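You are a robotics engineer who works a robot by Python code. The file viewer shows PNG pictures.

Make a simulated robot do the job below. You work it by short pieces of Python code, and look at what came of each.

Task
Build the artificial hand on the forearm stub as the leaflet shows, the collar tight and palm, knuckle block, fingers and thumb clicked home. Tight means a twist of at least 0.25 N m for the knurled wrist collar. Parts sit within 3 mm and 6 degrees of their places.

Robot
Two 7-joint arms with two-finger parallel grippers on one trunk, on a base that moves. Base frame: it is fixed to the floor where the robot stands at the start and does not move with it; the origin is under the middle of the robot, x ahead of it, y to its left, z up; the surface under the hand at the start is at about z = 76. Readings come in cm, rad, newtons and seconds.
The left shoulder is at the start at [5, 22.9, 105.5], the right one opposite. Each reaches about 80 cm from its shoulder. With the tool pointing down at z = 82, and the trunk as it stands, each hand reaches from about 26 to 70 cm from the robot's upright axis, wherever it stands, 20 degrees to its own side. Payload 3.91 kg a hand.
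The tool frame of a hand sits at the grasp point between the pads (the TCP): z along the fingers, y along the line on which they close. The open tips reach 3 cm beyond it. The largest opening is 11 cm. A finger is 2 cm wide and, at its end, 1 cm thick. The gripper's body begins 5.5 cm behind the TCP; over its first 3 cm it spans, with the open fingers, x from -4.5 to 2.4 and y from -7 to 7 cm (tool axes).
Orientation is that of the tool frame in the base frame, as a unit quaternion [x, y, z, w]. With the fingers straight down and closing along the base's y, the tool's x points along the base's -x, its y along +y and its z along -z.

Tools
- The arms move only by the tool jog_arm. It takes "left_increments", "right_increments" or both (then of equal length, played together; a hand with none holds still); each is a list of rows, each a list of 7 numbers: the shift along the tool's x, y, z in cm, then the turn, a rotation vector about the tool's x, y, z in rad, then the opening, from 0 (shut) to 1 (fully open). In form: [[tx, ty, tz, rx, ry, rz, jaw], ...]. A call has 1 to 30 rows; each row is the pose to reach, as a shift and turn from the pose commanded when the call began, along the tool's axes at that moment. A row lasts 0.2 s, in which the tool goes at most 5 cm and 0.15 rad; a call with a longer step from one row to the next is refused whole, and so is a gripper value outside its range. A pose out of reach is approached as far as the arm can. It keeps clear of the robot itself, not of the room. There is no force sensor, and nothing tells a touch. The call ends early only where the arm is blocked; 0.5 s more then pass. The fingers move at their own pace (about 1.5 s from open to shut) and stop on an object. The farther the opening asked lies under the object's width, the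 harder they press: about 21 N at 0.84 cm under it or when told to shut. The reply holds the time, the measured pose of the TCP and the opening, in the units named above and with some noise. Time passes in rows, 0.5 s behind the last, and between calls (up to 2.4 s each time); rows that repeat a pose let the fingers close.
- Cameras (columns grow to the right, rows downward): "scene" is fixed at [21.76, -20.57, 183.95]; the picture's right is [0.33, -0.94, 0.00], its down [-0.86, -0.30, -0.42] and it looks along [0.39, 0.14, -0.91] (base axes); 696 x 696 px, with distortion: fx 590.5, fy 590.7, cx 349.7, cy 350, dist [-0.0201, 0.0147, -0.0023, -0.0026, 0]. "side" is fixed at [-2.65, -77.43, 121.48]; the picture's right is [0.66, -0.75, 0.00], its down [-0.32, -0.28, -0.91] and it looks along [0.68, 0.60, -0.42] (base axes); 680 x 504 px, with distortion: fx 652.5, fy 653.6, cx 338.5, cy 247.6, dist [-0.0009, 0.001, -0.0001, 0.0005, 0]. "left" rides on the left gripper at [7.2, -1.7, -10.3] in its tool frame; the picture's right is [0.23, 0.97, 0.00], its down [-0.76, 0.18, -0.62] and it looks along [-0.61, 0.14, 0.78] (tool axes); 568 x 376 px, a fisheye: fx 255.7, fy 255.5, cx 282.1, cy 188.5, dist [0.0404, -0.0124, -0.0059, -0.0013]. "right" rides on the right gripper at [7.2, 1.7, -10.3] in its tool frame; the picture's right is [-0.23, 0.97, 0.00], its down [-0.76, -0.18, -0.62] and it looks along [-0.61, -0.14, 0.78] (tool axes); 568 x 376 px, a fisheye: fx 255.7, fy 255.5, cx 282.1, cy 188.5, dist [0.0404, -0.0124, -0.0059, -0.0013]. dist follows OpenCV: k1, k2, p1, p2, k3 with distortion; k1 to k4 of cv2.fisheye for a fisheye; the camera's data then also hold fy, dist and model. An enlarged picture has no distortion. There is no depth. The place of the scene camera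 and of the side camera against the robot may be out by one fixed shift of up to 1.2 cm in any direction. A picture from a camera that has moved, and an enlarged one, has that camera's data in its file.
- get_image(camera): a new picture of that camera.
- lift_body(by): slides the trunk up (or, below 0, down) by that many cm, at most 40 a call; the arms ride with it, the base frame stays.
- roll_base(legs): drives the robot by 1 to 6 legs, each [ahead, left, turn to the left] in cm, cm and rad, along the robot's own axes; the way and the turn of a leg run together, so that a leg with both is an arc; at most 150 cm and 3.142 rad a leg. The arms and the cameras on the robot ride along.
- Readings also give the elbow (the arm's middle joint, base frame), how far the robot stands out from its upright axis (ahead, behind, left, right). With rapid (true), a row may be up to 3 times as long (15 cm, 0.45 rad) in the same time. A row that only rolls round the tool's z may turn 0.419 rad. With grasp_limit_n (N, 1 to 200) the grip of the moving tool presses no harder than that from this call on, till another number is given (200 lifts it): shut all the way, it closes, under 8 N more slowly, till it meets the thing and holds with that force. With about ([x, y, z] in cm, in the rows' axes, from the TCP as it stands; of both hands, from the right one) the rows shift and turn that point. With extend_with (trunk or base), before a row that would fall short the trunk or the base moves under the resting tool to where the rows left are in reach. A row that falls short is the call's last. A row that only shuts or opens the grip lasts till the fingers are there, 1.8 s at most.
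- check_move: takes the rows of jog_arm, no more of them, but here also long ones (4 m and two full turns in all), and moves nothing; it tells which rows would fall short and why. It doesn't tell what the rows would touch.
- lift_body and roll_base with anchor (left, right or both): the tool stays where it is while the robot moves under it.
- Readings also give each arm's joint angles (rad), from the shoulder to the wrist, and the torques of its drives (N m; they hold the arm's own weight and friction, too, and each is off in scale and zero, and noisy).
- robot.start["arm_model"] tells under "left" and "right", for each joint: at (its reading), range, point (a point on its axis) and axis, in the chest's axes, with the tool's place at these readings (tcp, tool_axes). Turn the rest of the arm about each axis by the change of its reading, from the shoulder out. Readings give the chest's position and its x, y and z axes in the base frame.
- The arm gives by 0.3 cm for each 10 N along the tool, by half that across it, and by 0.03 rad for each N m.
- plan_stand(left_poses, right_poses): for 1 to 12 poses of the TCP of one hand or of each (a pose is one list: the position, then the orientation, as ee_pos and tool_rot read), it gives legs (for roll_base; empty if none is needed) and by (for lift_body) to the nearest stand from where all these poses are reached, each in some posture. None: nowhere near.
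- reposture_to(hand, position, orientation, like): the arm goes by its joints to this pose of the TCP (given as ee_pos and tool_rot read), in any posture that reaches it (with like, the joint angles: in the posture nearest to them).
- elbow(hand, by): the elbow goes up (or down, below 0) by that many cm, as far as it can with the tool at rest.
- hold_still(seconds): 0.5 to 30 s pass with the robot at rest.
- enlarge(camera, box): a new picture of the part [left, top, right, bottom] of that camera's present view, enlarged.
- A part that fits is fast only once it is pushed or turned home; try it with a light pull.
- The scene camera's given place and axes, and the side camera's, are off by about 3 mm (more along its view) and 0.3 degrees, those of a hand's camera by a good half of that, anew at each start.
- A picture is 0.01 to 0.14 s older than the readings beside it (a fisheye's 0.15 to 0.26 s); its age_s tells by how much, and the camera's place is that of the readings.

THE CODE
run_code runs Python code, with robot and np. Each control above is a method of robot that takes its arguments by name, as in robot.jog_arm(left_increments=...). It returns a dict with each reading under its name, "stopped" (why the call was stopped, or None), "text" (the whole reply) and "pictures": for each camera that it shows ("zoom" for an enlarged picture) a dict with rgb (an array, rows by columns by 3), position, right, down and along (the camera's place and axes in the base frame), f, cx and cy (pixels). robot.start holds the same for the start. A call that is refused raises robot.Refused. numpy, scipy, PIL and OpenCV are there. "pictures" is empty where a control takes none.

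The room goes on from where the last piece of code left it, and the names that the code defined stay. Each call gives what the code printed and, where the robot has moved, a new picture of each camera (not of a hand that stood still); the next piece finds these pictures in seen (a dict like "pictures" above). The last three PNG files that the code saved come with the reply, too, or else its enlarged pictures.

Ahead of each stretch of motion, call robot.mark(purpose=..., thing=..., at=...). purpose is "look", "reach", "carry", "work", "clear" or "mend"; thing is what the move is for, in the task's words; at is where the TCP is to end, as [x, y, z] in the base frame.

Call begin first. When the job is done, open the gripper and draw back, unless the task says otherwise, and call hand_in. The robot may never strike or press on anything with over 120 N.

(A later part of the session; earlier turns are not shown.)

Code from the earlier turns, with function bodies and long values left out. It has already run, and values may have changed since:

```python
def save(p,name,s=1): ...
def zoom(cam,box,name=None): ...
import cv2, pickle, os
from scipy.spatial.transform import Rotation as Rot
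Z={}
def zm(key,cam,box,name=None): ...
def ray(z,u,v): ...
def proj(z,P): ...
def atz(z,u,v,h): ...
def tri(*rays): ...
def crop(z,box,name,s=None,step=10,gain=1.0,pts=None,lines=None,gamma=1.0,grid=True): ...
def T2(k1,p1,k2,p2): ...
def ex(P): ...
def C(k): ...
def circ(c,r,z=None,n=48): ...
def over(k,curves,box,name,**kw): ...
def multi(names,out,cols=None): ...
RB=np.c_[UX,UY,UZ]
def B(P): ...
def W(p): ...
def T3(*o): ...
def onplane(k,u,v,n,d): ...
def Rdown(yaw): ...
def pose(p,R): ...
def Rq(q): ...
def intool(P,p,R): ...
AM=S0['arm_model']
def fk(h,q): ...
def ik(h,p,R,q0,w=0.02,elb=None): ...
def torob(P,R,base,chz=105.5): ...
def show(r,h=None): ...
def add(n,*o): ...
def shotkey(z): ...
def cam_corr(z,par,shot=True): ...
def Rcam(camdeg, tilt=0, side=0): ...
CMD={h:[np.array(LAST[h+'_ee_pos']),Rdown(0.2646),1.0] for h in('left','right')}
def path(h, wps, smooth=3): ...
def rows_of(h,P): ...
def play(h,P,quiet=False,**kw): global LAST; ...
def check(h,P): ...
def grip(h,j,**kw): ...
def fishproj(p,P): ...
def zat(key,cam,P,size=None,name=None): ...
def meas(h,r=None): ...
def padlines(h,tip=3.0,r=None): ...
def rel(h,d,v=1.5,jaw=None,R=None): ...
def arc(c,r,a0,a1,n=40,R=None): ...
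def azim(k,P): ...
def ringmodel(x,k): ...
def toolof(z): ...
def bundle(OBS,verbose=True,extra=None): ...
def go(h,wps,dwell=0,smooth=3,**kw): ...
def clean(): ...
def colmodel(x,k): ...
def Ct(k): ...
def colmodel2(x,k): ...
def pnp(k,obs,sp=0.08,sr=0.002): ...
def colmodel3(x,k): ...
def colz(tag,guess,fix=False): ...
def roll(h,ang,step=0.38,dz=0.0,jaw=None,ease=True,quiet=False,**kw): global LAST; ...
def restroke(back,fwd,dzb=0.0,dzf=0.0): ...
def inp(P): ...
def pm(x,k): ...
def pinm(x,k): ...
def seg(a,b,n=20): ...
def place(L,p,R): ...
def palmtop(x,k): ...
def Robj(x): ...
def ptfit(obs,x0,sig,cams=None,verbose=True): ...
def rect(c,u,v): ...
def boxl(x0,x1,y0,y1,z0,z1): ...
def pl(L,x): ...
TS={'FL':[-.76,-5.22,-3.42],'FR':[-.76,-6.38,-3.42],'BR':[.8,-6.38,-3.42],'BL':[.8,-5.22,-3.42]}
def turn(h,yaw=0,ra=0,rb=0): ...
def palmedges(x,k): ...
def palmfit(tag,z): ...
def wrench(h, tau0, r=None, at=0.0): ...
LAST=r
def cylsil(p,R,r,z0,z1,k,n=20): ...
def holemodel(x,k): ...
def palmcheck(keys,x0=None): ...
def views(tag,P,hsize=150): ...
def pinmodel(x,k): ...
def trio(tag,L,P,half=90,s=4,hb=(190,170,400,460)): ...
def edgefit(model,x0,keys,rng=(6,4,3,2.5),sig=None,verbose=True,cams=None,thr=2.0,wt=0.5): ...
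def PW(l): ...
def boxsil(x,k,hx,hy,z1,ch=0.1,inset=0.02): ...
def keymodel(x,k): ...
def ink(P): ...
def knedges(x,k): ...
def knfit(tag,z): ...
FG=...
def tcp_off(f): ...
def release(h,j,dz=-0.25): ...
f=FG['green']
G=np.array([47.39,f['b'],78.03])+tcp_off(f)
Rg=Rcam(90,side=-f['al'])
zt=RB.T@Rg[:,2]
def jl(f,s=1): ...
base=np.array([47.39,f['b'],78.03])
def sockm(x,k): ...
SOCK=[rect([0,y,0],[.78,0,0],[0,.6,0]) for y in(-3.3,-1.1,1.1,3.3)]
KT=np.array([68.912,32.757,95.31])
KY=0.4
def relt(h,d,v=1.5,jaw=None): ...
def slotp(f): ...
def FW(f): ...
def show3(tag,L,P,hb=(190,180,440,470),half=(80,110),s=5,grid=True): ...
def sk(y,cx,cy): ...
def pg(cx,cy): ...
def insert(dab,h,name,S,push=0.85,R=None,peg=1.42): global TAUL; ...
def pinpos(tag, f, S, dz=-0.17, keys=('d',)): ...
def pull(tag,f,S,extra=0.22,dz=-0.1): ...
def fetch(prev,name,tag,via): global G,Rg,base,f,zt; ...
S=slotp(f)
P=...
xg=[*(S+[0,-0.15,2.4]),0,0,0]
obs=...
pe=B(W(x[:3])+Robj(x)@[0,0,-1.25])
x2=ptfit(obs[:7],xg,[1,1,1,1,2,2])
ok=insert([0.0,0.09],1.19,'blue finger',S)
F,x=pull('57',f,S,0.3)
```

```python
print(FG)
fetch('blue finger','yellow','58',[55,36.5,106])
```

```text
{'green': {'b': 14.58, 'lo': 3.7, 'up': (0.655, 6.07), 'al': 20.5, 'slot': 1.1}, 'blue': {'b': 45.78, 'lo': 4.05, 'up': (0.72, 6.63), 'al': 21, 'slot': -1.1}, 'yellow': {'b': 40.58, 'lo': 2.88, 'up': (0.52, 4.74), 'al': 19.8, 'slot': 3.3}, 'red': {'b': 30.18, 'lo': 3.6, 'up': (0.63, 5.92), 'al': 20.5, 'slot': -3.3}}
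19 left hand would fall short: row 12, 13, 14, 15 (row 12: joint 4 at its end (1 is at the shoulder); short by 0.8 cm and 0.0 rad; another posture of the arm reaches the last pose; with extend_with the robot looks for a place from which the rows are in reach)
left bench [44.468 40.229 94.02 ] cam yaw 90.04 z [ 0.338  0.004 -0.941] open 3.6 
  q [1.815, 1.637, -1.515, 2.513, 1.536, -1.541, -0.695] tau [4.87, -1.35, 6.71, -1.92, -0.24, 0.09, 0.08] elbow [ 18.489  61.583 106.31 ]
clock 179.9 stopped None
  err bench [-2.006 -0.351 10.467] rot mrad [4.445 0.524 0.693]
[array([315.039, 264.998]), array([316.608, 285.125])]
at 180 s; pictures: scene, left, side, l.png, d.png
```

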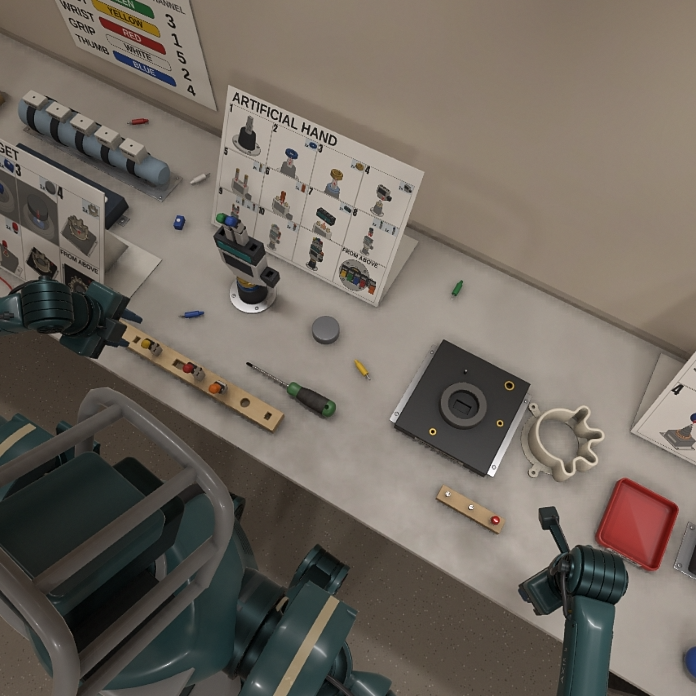

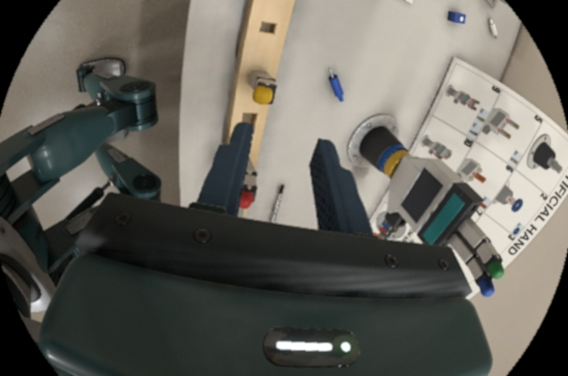

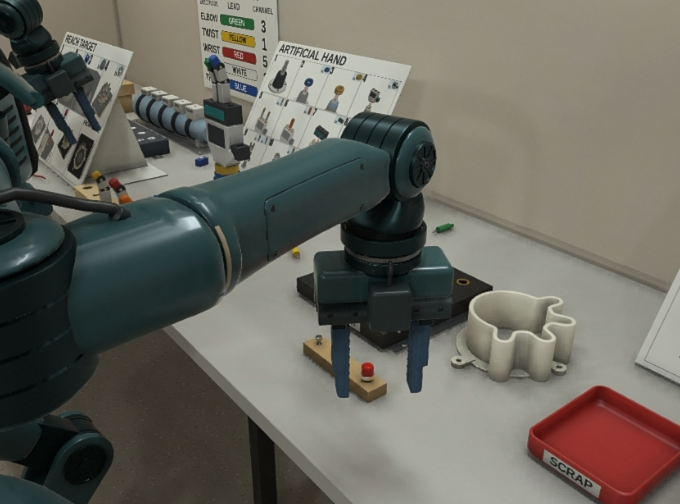

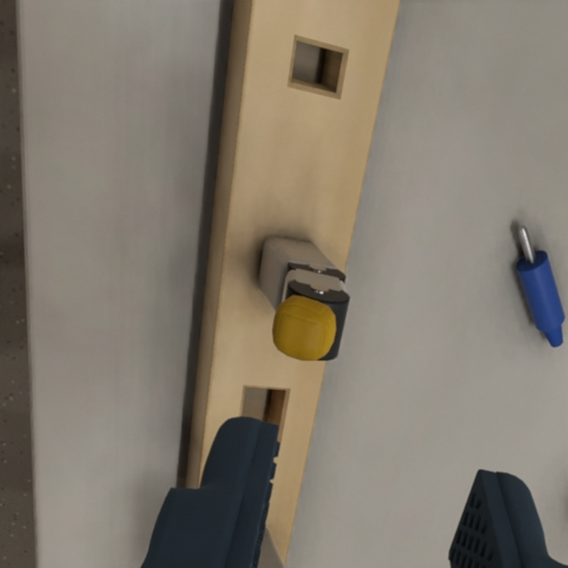

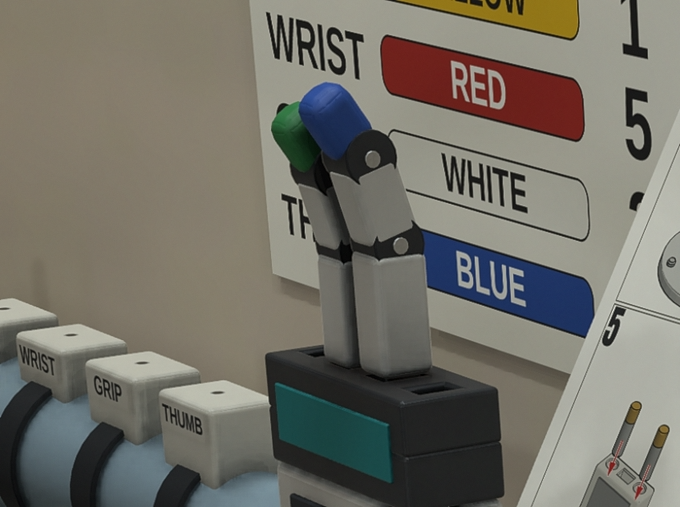

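```python
print(LAST['text'])
print([np.round(B(p[0]),2) for p in P][:3])
```

```text
clock: 179.9
left_ee_pos: [51.3, 31.05, 94.02]
left_tool_rot: [0.76, 0.627, 0.111, 0.131]
left_opening: 3.6
left_joint angles: [1.815, 1.637, -1.515, 2.513, 1.536, -1.541, -0.695]
left_joint torques: [4.87, -1.35, 6.71, -1.92, -0.24, 0.09, 0.08]
left_elbow: [29.85, 56.95, 106.31]
left hand out of reach, approached as far as the arm can: row 12 (row 12: joint 4 at its end (1 is at the shoulder); short by 0.6 cm and 0.0 rad)
right_ee_pos: [36.15, -47.79, 88.13]
right_tool_rot: [0.915, 0.404, 0.001, -0.001]
right_opening: 5.51
right_joint angles: [1.468, 1.74, -1.436, 2.004, -1.539, 1.592, -0.759]
right_joint torques: [4.34, 1.37, 5.51, -0.71, 0.06, 0.03, -0.01]
right_elbow: [5.91, -47.87, 106.68]
left joints allow a turn about the tool's z of: [2.269, -3.665]
trunk travel left (down, up): [-27.8, 22.5]
robot x, y, heading: [15.01, 5.12, -0.194]
stands out: [39.1, 29.5, 60.2, 59.3]
chest position: [14.59, 5.23, 105.72]
chest axes: [[0.9815, -0.1917, 0.0], [0.1917, 0.9815, 0.0], [0.0, 0.0, 1.0]]
[array([46.46, 45.65, 85.04]), array([46.46, 45.65, 85.63]), array([46.47, 45.65, 86.59])]
at 180 s; pictures: none, as the robot has not moved
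```

```python
cp=np.array(LAST['chest position']);ca=np.array(LAST['chest axes']).T
q0=np.array(LAST['left_joint angles'])
print(AM['left']['range'])
def ikb(h,pb,R,q0,dz=0,dab=(0,0)):
    c=cp+[0,0,dz]+W([dab[0],dab[1],0])-W([0,0,0])
    return ik(h,ca.T@(W(pb)-c),ca.T@R,q0)
def wristd(h,pb,R,dz=0,dab=(0,0)):
    c=cp+[0,0,dz]+W([dab[0],dab[1],0])-W([0,0,0])
    p,RR,pts,_=fk(h,np.array(LAST[h+'_joint angles']))
    wl=RR.T@(pts[5]-p);w=ca.T@(W(pb)+R@wl-c);return np.linalg.norm(w-pts[1])
p,RR,pts,_=fk('left',q0);print(B(cp+ca@p),[np.round(B(cp+ca@x),1) for x in pts],RR.T@(pts[5]-p))
print('now',wristd('left',B(np.array(LAST['left_ee_pos'])),Rq(LAST['left_tool_rot'])))
for nm in('yellow','red'):
    ff=FG[nm];GG=np.array([47.40,ff['b'],78.03])+tcp_off(ff);RG=Rcam(90,side=-ff['al']);z_=RB.T@RG[:,2]
    for dz in(0,5,10,15,20,-5,-10):
        print(nm,dz,[round(wristd('left',GG+d,RG,dz),1) for d in(0*z_,-3*z_,-5.5*z_,np.array([0,0,3]),np.array([0,0,10]))])
```

```text
[[-1.15192, 2.96706], [-0.40143, 2.56563], [-2.56563, 2.56563], [0.03491, 2.51327], [-2.86234, 2.86234], [-2.00713, 2.00713], [-3.00197, 3.00197]]
[44.597 40.11  93.991] [array([ 18.4,  24.4, 105.7]), array([ 18.4,  30.8, 105.7]), array([ 17.8,  40.1, 105.6]), array([ 18.3,  61.9, 105.8]), array([ 25.7,  55.8, 108.1]), array([ 38.2,  40.1, 111.9]), array([ 40. ,  40.1, 106.7])] [ -0.004  -0.01  -19.   ]
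now 22.629001971339772
yellow 0 [np.float64(24.1), np.float64(22.9), np.float64(22.1), np.float64(23.8), np.float64(24.4)]
yellow 5 [np.float64(25.5), np.float64(23.7), np.float64(22.5), np.float64(24.6), np.float64(23.8)]
yellow 10 [np.float64(27.7), np.float64(25.6), np.float64(23.9), np.float64(26.3), np.float64(24.1)]
yellow 15 [np.float64(30.6), np.float64(28.2), np.float64(26.2), np.float64(28.8), np.float64(25.5)]
yellow 20 [np.float64(34.0), np.float64(31.3), np.float64(29.2), np.float64(31.9), np.float64(27.7)]
yellow -5 [np.float64(23.8), np.float64(23.1), np.float64(22.8), np.float64(24.1), np.float64(26.1)]
yellow -10 [np.float64(24.4), np.float64(24.4), np.float64(24.6), np.float64(25.3), np.float64(28.5)]
red 0 [np.float64(21.8), np.float64(20.4), np.float64(19.6), np.float64(21.5), np.float64(22.4)]
red 5 [np.float64(23.1), np.float64(21.2), np.float64(19.8), np.float64(22.2), np.float64(21.5)]
red 10 [np.float64(25.4), np.float64(23.1), np.float64(21.3), np.float64(23.9), np.float64(21.8)]
red 15 [np.float64(28.4), np.float64(25.8), np.float64(23.7), np.float64(26.5), np.float64(23.1)]
red 20 [np.float64(31.9), np.float64(29.2), np.float64(26.9), np.float64(29.8), np.float64(25.4)]
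red -5 [np.float64(21.5), np.float64(20.8), np.float64(20.6), np.float64(21.9), np.float64(24.3)]
red -10 [np.float64(22.4), np.float64(22.4), np.float64(22.7), np.float64(23.4), np.float64(27.0)]
at 180 s; pictures: none, as the robot has not moved
```

```python
clean()
TB=np.array([47.40,24.97,78.03])
zat('s59','scene',W(TB+[0,0,3]),name='s.png');zat('d59','side',W(TB+[0,0,3]),name='d.png')
print([k for k in Z][-40:]);print(TS)
```

```text
['s42', 'd42', 's43', 'd43', 's44', 'd44', 's45', 'd45', 'lf1', 'lf2', 'lf3', 'lf4', 'sf1', 'l46', 's46', 's46k', 'd46k', 'l47', 'l48', 's48', 'l49', 's49', 'd49', 'l50', 's50', 'd50', 'd51', 'd52', 'l53', 'd53k', 'l54', 'l55', 's55', 'd55', 'd56', 'd57', 'l58', 'd58k', 's59', 'd59']
{'FL': [-0.76, -5.22, -3.42], 'FR': [-0.76, -6.38, -3.42], 'BR': [0.8, -6.38, -3.42], 'BL': [0.8, -5.22, -3.42]}
at 180 s; pictures: s.png, d.png
```

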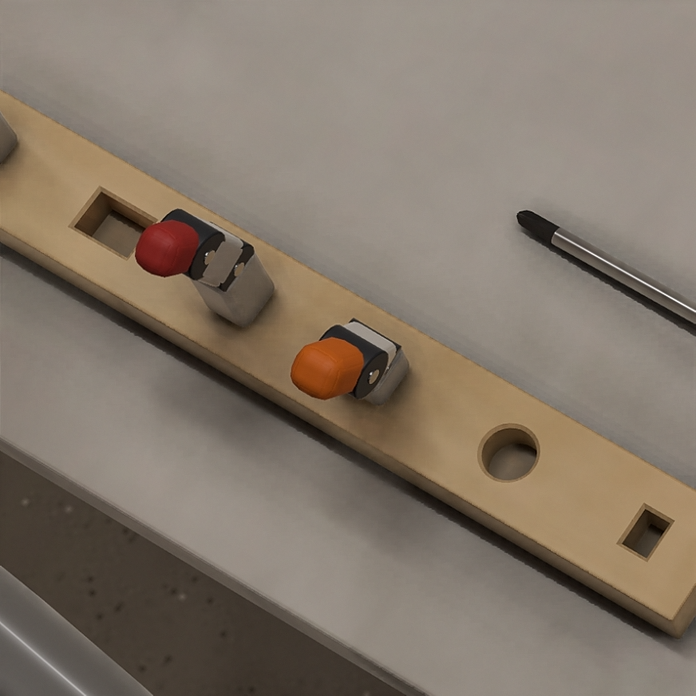

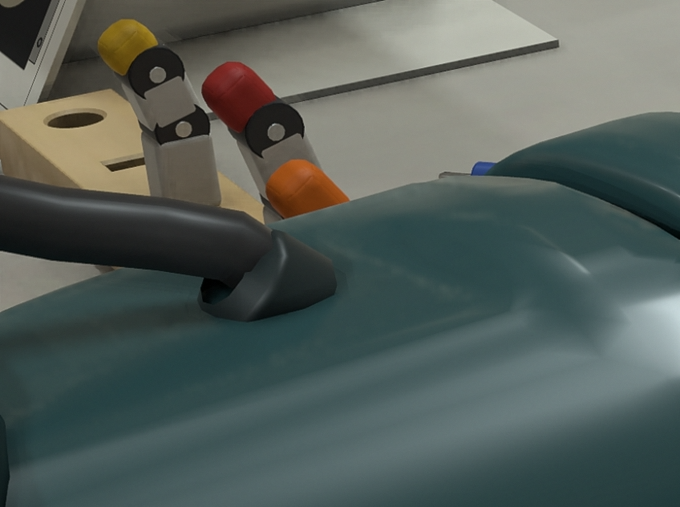

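```python
clean()
CMD['left']=[np.array(LAST['left_ee_pos'],float),Rq(LAST['left_tool_rot']),0.34]
def Rth(phi,lean=25,cam=90):
    R=Rcam(cam,side=-lean if cam==90 else lean)
    return RB@Rot.from_euler('x',phi,degrees=True).as_matrix()@RB.T@R
print(RB.T@Rth(35))
ST=np.array([68.955,27.0,88.43])
def route(da,db,phi,dz=0,lean=25):
    sh=np.array([-da,-db,-dz]);P=[]
    for nm in('yellow','red'):
        ff=FG[nm];GG=np.array([47.40,ff['b'],78.03])+tcp_off(ff);RG=Rcam(90,side=-ff['al']);z_=RB.T@RG[:,2];SS=slotp(ff)+tcp_off(ff)
        for p in(GG-7*z_,GG,GG+[0,0,10],SS+[0,0,3],SS,SS-7*z_): P.append((W(p+sh),RG,0.3))
    R=Rth(phi,lean);z_=RB.T@R[:,2];off=np.array([-1.2,-0.9,5.0])
    for p in(TB+off-7*z_,TB+off,TB+off+[0,0,10],ST+off+[0,0,3],ST+off,ST+off-7*z_): P.append((W(p+sh),R,0.3))
    return P
for da,db in((-4.5,0),(-4.5,-5),(-4.5,-10),(-3,-10),(-2,-12)):
    for phi in (30,38):
        print(da,db,phi,end=': ');check('left',route(da,db,phi))
```

```text
[[ 0.     0.906  0.423]
 [ 0.819 -0.242  0.52 ]
 [ 0.574  0.346 -0.742]]
-4.5 0 30: 18 every row is in reach
-4.5 0 38: 18 every row is in reach
-4.5 -5 30: 18 every row is in reach
-4.5 -5 38: 18 every row is in reach
-4.5 -10 30: 18 every row is in reach
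-4.5 -10 38: 18 every row is in reach
-3 -10 30: 18 left hand would fall short: row 13 (row 13: joint 4 at its end (1 is at the shoulder); short by 1.6 cm and 0.017 rad; another posture of the arm reaches the last pose; with extend_with the robot looks for a place from which the rows are in reach)
-3 -10 38: 18 every row is in reach
-2 -12 30: 18 left hand would fall short: row 13, 14, 15 (row 13: joint 4 at its end (1 is at the shoulder); short by 4.1 cm and 0.07 rad; another posture of the arm reaches the last pose; with extend_with the robot looks for a place from which the rows are in reach)
-2 -12 38: 18 left hand would fall short: row 13 (row 13: joint 4 at its end (1 is at the shoulder); short by 3.0 cm and 0.07 rad; another posture of the arm reaches the last pose; with extend_with the robot looks for a place from which the rows are in reach)
at 180 s; pictures: scene, side
```

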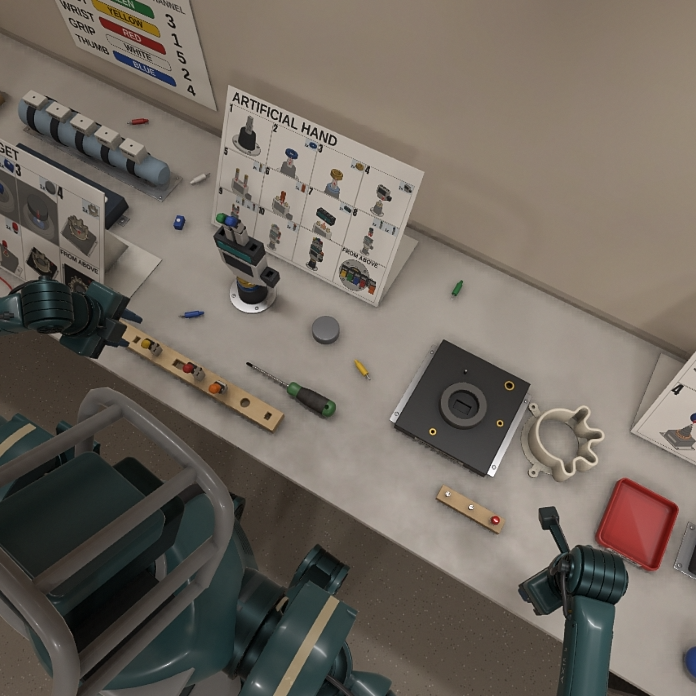

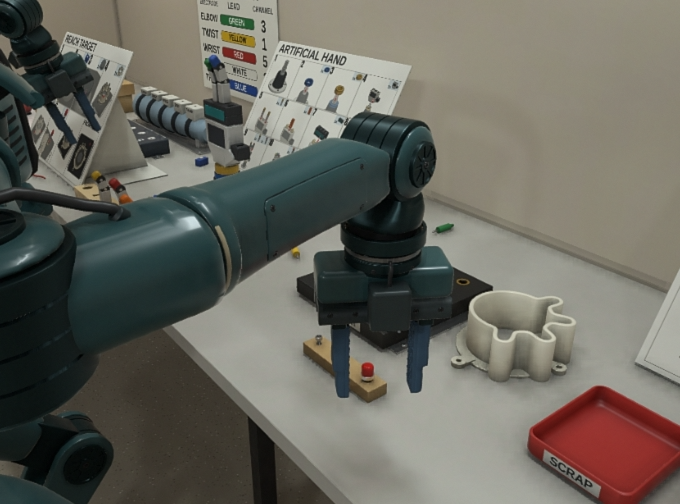

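```python
robot.mark(purpose='reach',thing='yellow finger',at=[float(v) for v in W(G)])
r=robot.roll_base(legs=[[-5,0,0]],anchor='both');LAST=r;print(r['text'])
show(r,'left')
CMD['left']=[np.array(r['left_ee_pos'],float),Rq(r['left_tool_rot']),0.34]
zat('l60','left',W(G-[0,0,2]),110,'l.png');print([proj(C('l60'),W(base+j)) for j in jl(f)])
```

```text
clock: 181.8
left_ee_pos: [51.5, 30.91, 94.03]
left_tool_rot: [0.76, 0.627, 0.111, 0.131]
left_opening: 3.6
left_joint angles: [1.768, 1.491, -1.522, 2.353, 1.491, -1.511, -0.707]
left_joint torques: [6.28, -0.52, 7.24, -0.83, -0.31, 0.19, 0.02]
left_elbow: [29.4, 56.83, 106.67]
right_ee_pos: [36.23, -47.8, 88.14]
right_tool_rot: [0.915, 0.404, 0.001, 0.0]
right_opening: 5.51
right_joint angles: [1.452, 1.576, -1.412, 1.847, -1.557, 1.609, -0.756]
right_joint torques: [6.3, 1.11, 5.47, -0.9, 0.02, -0.03, 0.0]
right_elbow: [6.04, -47.8, 106.0]
trunk travel left (down, up): [-27.8, 22.5]
robot x, y, heading: [10.09, 6.02, -0.191]
stands out: [44.1, 29.5, 59.9, 59.3]
chest position: [9.77, 6.25, 105.66]
chest axes: [[0.9815, -0.1916, 0.0001], [0.1916, 0.9815, 0.0], [-0.0001, 0.0, 1.0]]
left bench [44.691 40.13  94.03 ] cam yaw 90.04 z [ 0.338  0.004 -0.941] open 3.6 
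  q [1.768, 1.491, -1.522, 2.353, 1.491, -1.511, -0.707] tau [6.28, -0.52, 7.24, -0.83, -0.31, 0.19, 0.02] elbow [ 18.07  61.38 106.67]
clock 181.8 stopped None
[array([344.849, 268.746]), array([346.597, 295.635])]
at 182 s; pictures: scene, side, l.png
```

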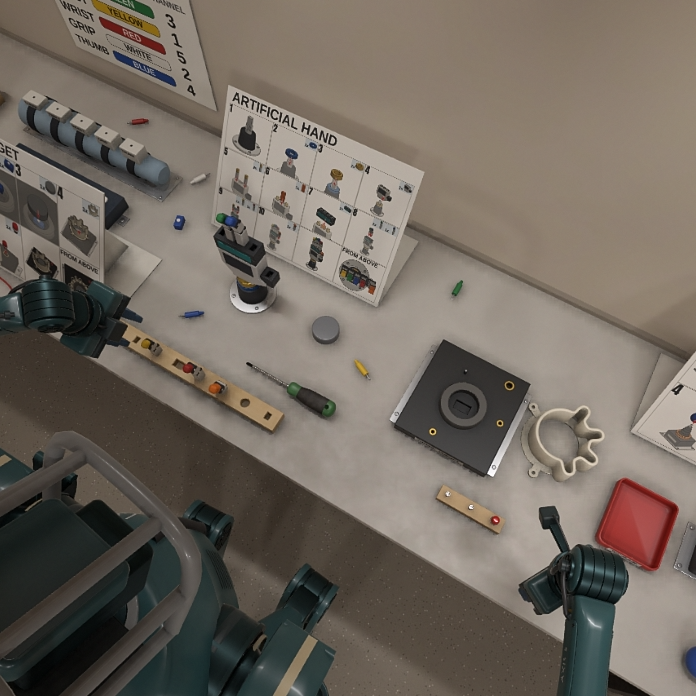

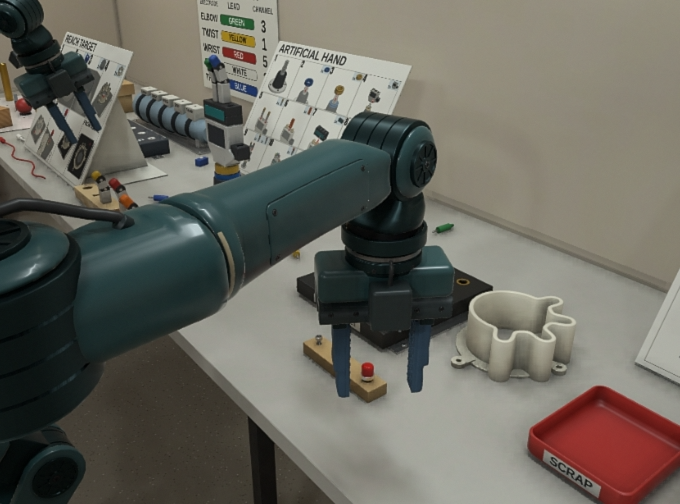

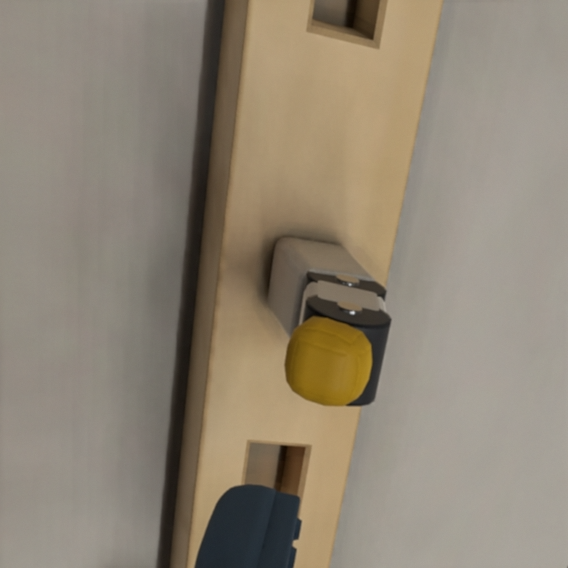

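```python
G=base+tcp_off(f)+[0,-0.1,0]
P=path('left',[(W(G-5.0*zt),Rg,0.33,2.4),(W(G),None,0.3,1.5)])
check('left',P)
r=play('left',P+[P[-1]]*2)
zat('l61','left',W(G),150,'l.png');print([proj(C('l61'),W(base+j)) for j in jl(f)])
```

```text
8 every row is in reach
left bench [46.39  40.611 83.64 ] cam yaw 90.13 z [ 0.34  -0.002 -0.94 ] open 3.4 
  q [1.515, 1.47, -1.681, 2.304, 1.182, -1.227, -0.663] tau [6.61, 0.31, 7.53, 1.27, -0.44, 0.21, 0.02] elbow [ 18.578  61.387 104.99 ]
clock 183.9 stopped None
  err bench [-0.084  0.131  0.087] rot mrad [-2.839 -1.573  2.279]
[array([299.214, 137.235]), array([312.298, 200.578])]
at 184 s; pictures: scene, left, side, l.png
```

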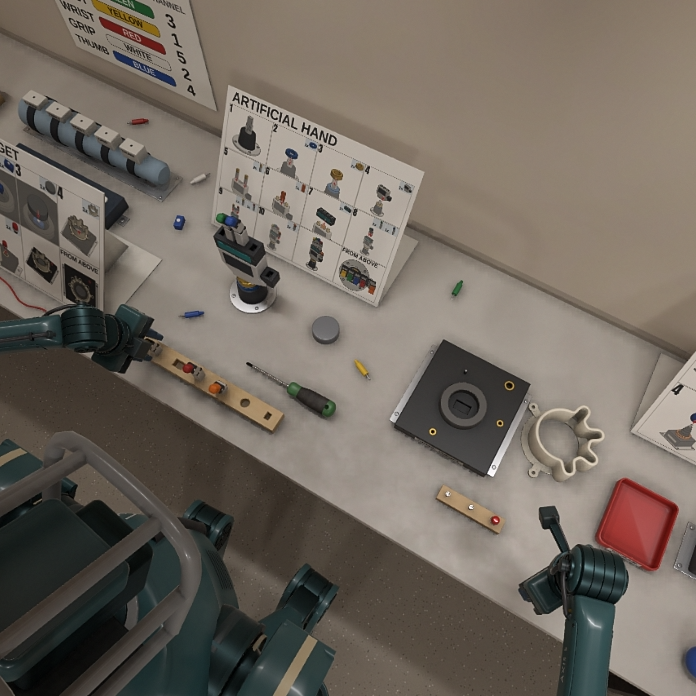

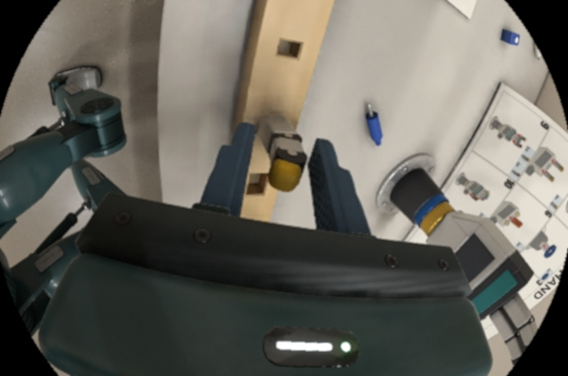

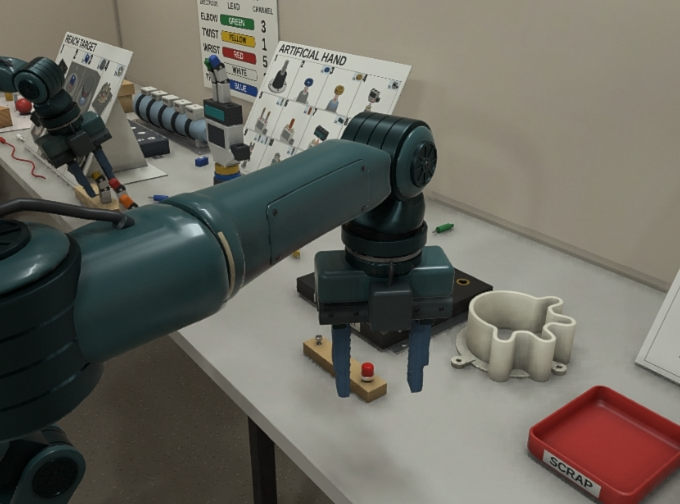

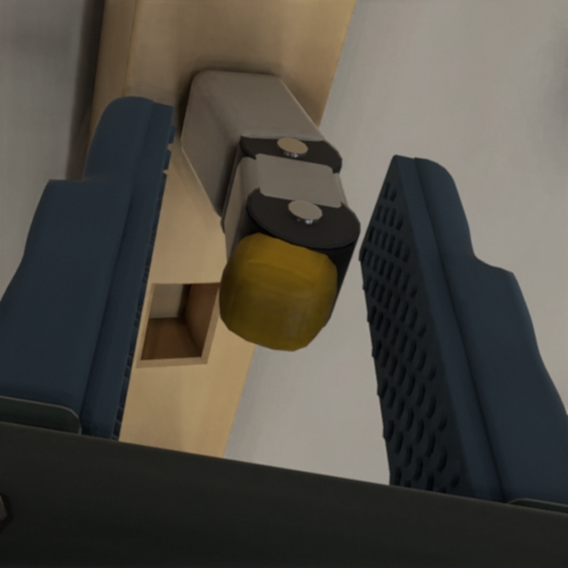

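```python
r=play('left',[(CMD['left'][0],CMD['left'][1],0.0)]*2)
zat('l62','left',W(G),150,'l.png');print([proj(C('l62'),W(base+j)) for j in jl(f)])
S=slotp(f);Hv=S+tcp_off(f)+[0,0.2,2.4]
P=path('left',[rel('left',[0,0,2.6],0.9),rel('left',[0.8,0,9],3),(W([57.5,38.2,102.5]),None,None,4.2),(W(Hv+[-4.5,1.0,0.8]),None,None,2.6),(W(Hv+[-1,0.6,0.4]),None,None,1.4),(W(Hv),None,None,0.7)])
check('left',P);print(np.round([B(p[0]) for p in P],2))
```

```text
left bench [46.402 40.603 83.63 ] cam yaw 90.13 z [ 0.34  -0.002 -0.94 ] open 1.85 
  q [1.513, 1.47, -1.681, 2.304, 1.182, -1.227, -0.661] tau [6.74, 0.96, 7.73, 1.27, -0.18, 0.11, -0.01] elbow [ 18.578  61.387 104.99 ]
clock 184.9 stopped None
  err bench [-0.072  0.123  0.077] rot mrad [-2.839 -1.573  2.279]
[array([298.864, 136.746]), array([312.039, 200.122])]
18 every row is in reach
[[ 46.47  40.48  83.84]
 [ 46.47  40.48  84.41]
 [ 46.47  40.48  85.26]
 [ 46.59  40.48  86.74]
 [ 46.82  40.48  88.87]
 [ 47.73  40.34  91.65]
 [ 49.46  39.98  94.42]
 [ 52.02  39.42  97.17]
 [ 54.83  38.8   99.87]
 [ 57.49  38.26 101.86]
 [ 59.99  37.81 103.14]
 [ 62.17  37.47 103.61]
 [ 63.99  37.21 103.84]
 [ 65.47  37.03 103.8 ]
 [ 66.56  36.83 103.64]
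 [ 67.39  36.57 103.45]
 [ 67.78  36.36 103.31]
 [ 67.96  36.26 103.23]]
at 185 s; pictures: scene, left, side, l.png
```

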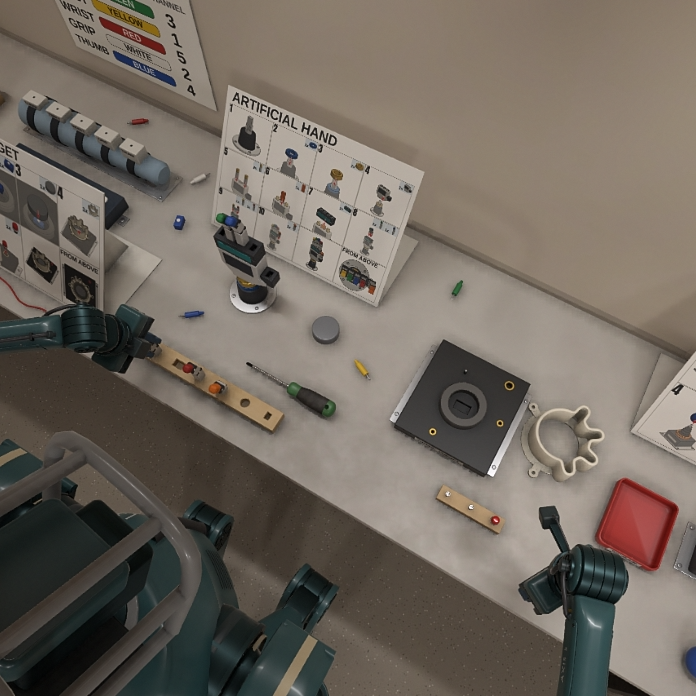

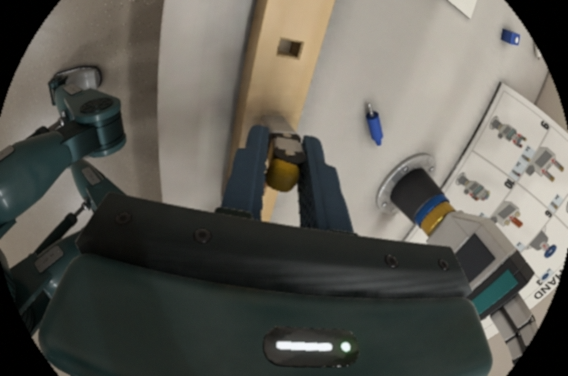

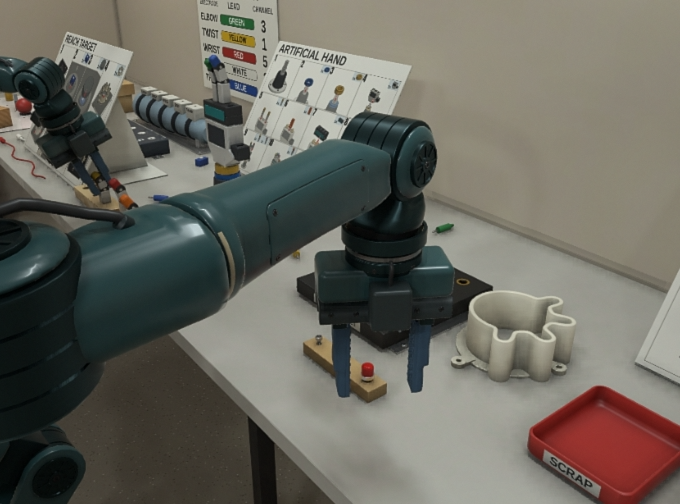

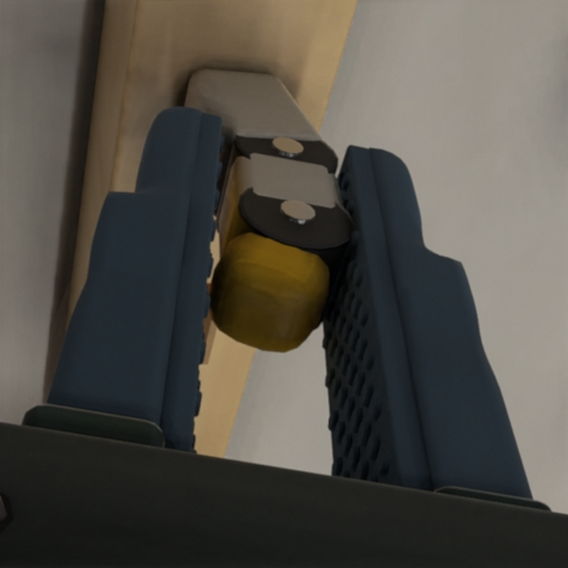

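```python
robot.mark(purpose='carry',thing='yellow finger',at=[float(v) for v in W(S+tcp_off(f))])
r=play('left',P+[P[-1]]*2);TAUL=r['left_joint torques']
tag='63';views(tag,S+[0,0,1.0],150)
xg=[*(S+[-0.05,0.05,2.33]),0,0,-1]
show3(tag,lambda k:pl(FW(f),xg)+pl(SOCK,[*KT,KY,0,0]),S,hb=(190,130,440,420))
def pred(tag,x,f):
    for k in 'sdl':
        g=lambda j:np.round(proj(C(k+tag),W(np.array(x[:3]))+Robj(x)@j),1)
        print(k,[g(j) for j in jl(f,1 if k=='l' else -1)],[g(pg(*c)) for c in[(-1,-1),(1,-1),(-1,1),(1,1)]])
pred(tag,xg,f)
```

```text
left bench [ 67.913  36.342 103.31 ] cam yaw 90.16 z [ 0.34   0.001 -0.94 ] open 1.9 
  q [1.843, 0.75, -1.499, 1.307, 1.513, -1.578, -1.012] tau [15.47, -0.54, 8.8, -0.28, -0.23, 0.29, 0.02] elbow [ 36.783  50.364 112.21 ]
clock 189.1 stopped None
  err bench [-0.05   0.085  0.077] rot mrad [-0.066 -1.307  2.763]
s [array([353.7, 273.3]), array([329.8, 246.7])] [array([356.8, 363.2]), array([378.8, 335.7]), array([335.6, 352.3]), array([357.5, 324.9])]
d [array([371.9, 167.1]), array([350.7, 106.9])] [array([360.7, 302.2]), array([393.4, 296.9]), array([348.9, 298.1]), array([381.5, 292.8])]
l [array([341.7, 324.5]), array([348.5, 385.3])] [array([240.4, 277.4]), array([292.2, 280.9]), array([246.4, 242.1]), array([299.3, 246.6])]
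at 189 s; pictures: scene, left, side, m1.png, m2.png, m3.png
```

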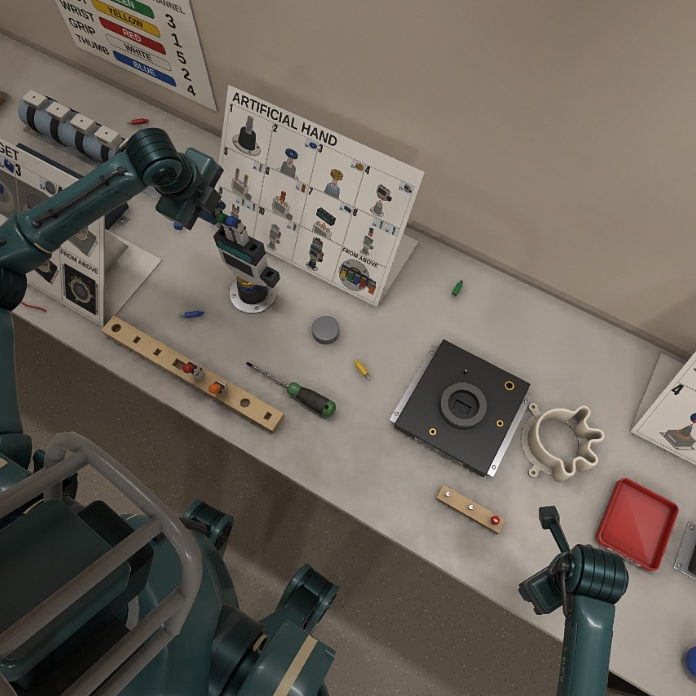

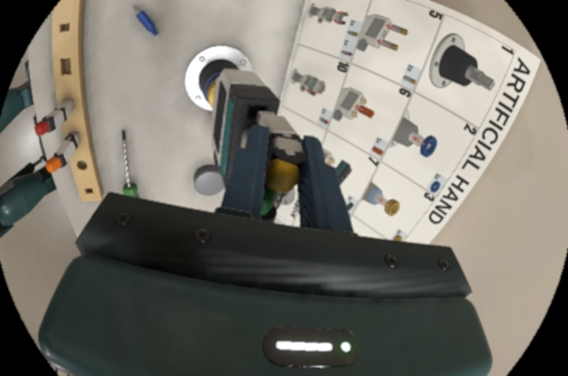

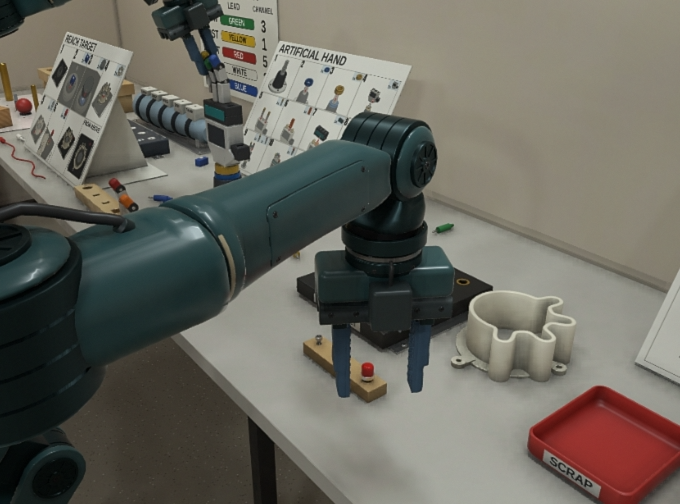

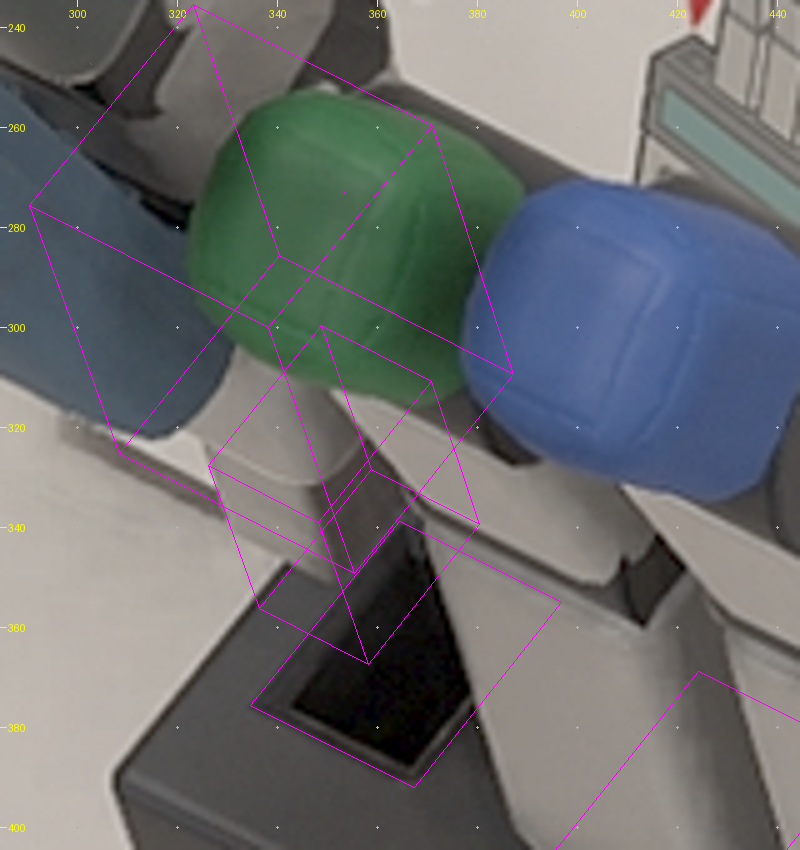

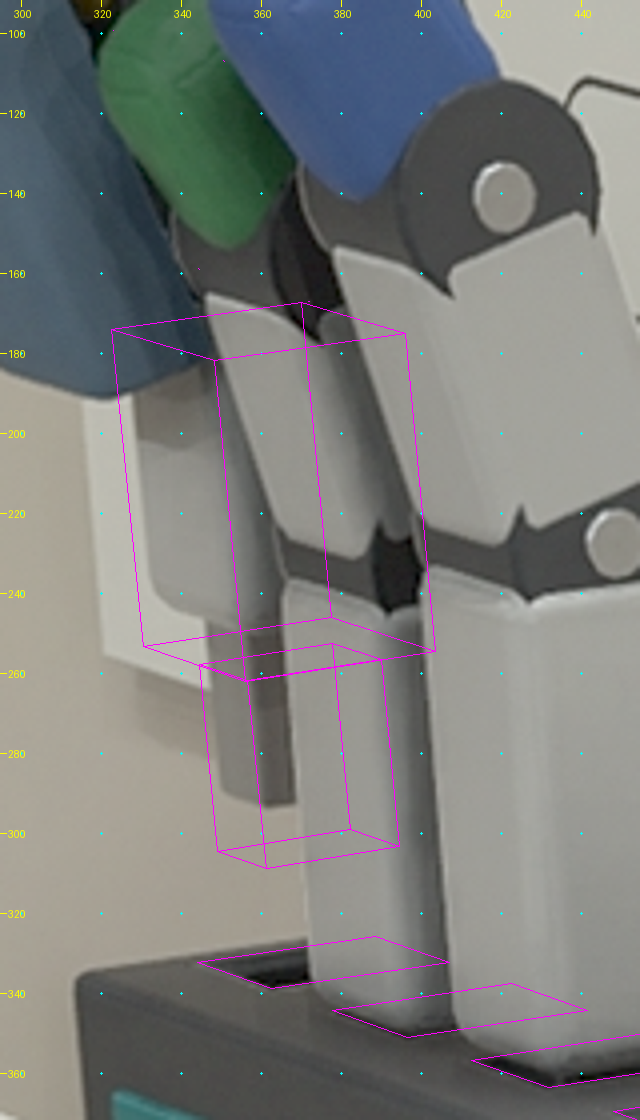

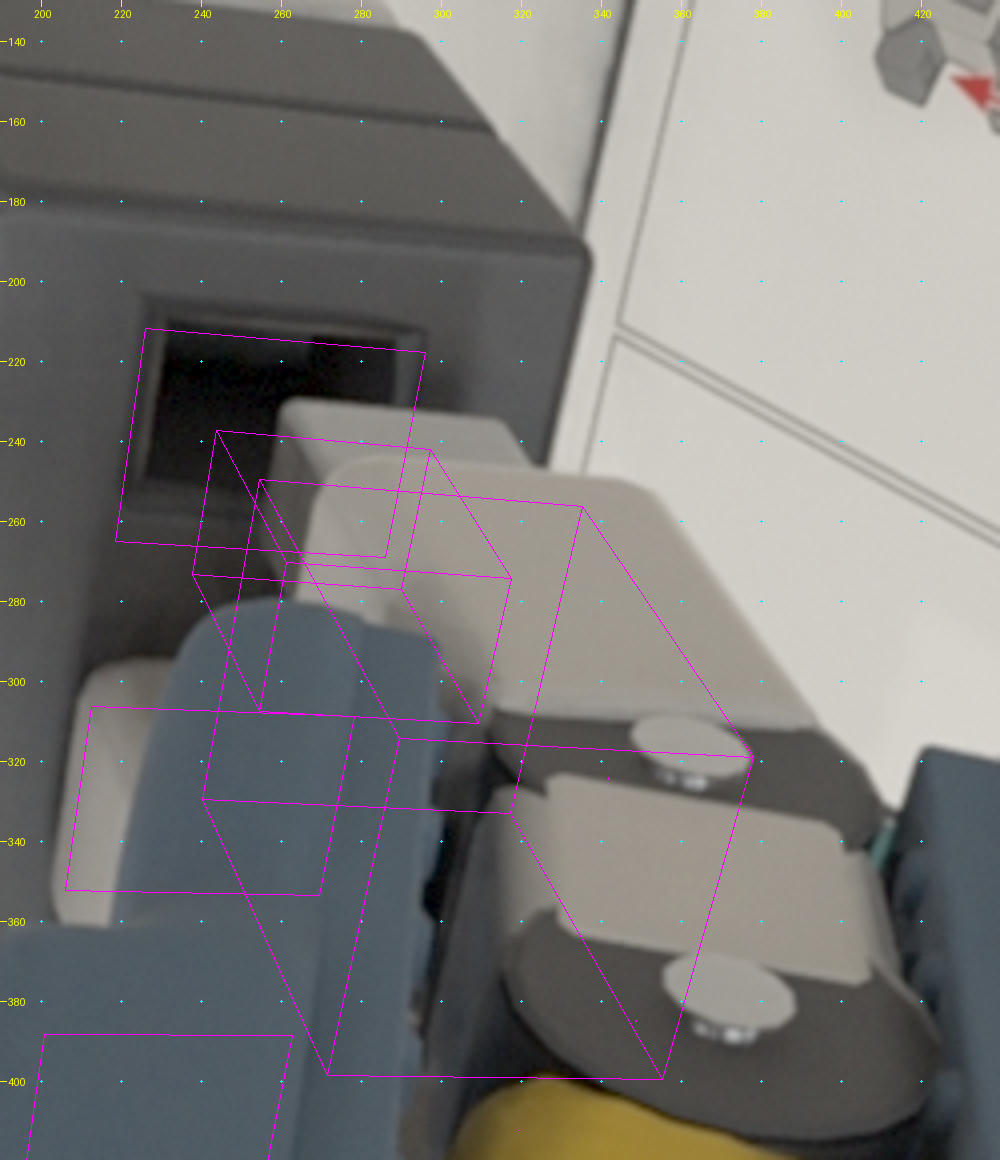

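```python
y=f['slot']
pnp('l63',[(sk(y,-1,1),224.5,203.5),(sk(y,1,1),296.5,211),(sk(y,-1,-1),218.5,258)],sp=0.12)
obs=[('s63',pg(-1,-1),351.5,351.5),('s63',pg(-1,1),331,341.5),
('d63',pg(-1,-1),361.5,293.5),('d63',pg(-1,1),350,289.5),
('l63',pg(-1,1),260,229),('l63',pg(1,1),315,234.5),('l63',jl(f)[0],362.5,316.5),('l63',jl(f)[1],372,377.5)]
x=ptfit(obs,xg,[1,1,1,1,2,2])
pe=B(W(x[:3])+Robj(x)@[0,0,-1.25]);print('peg end - socket',pe-S,'base',x[:3]-S)
x2=ptfit(obs[:4],xg,[1,1,1,1,2,2]);print(B(W(x2[:3])+Robj(x2)@[0,0,-1.25])-S)
show3(tag,lambda k:pl(FW(f),x)+pl(SOCK,[*KT,KY,0,0]),S,hb=(190,130,440,420))
```

```text
pnp [ 0.025 -0.135  0.026] [-0.656  0.085 -0.14 ] [ 1.1  0.8 -0.6 -0.6 -0.5 -0.1]
ptfit [69.04  36.311 97.85  -0.941  1.096 -0.356] res [ 1.  -0.1  0.4 -1.6  0.2 -0.1  0.3 -0.7  0.  -0.2 -1.8 -0.2 -0.5 -1.1  0.2  0.6]
peg end - socket [0.159 0.278 1.291] base [0.151 0.254 2.54 ]
ptfit [69.006 36.358 97.844 -0.013 -0.437 -1.007] res [ 0.7  0.2 -0.1 -0.6 -0.2  0.  -0.4  0.2]
[0.139 0.291 1.284]
at 189 s; pictures: m1.png, m2.png, m3.png
```

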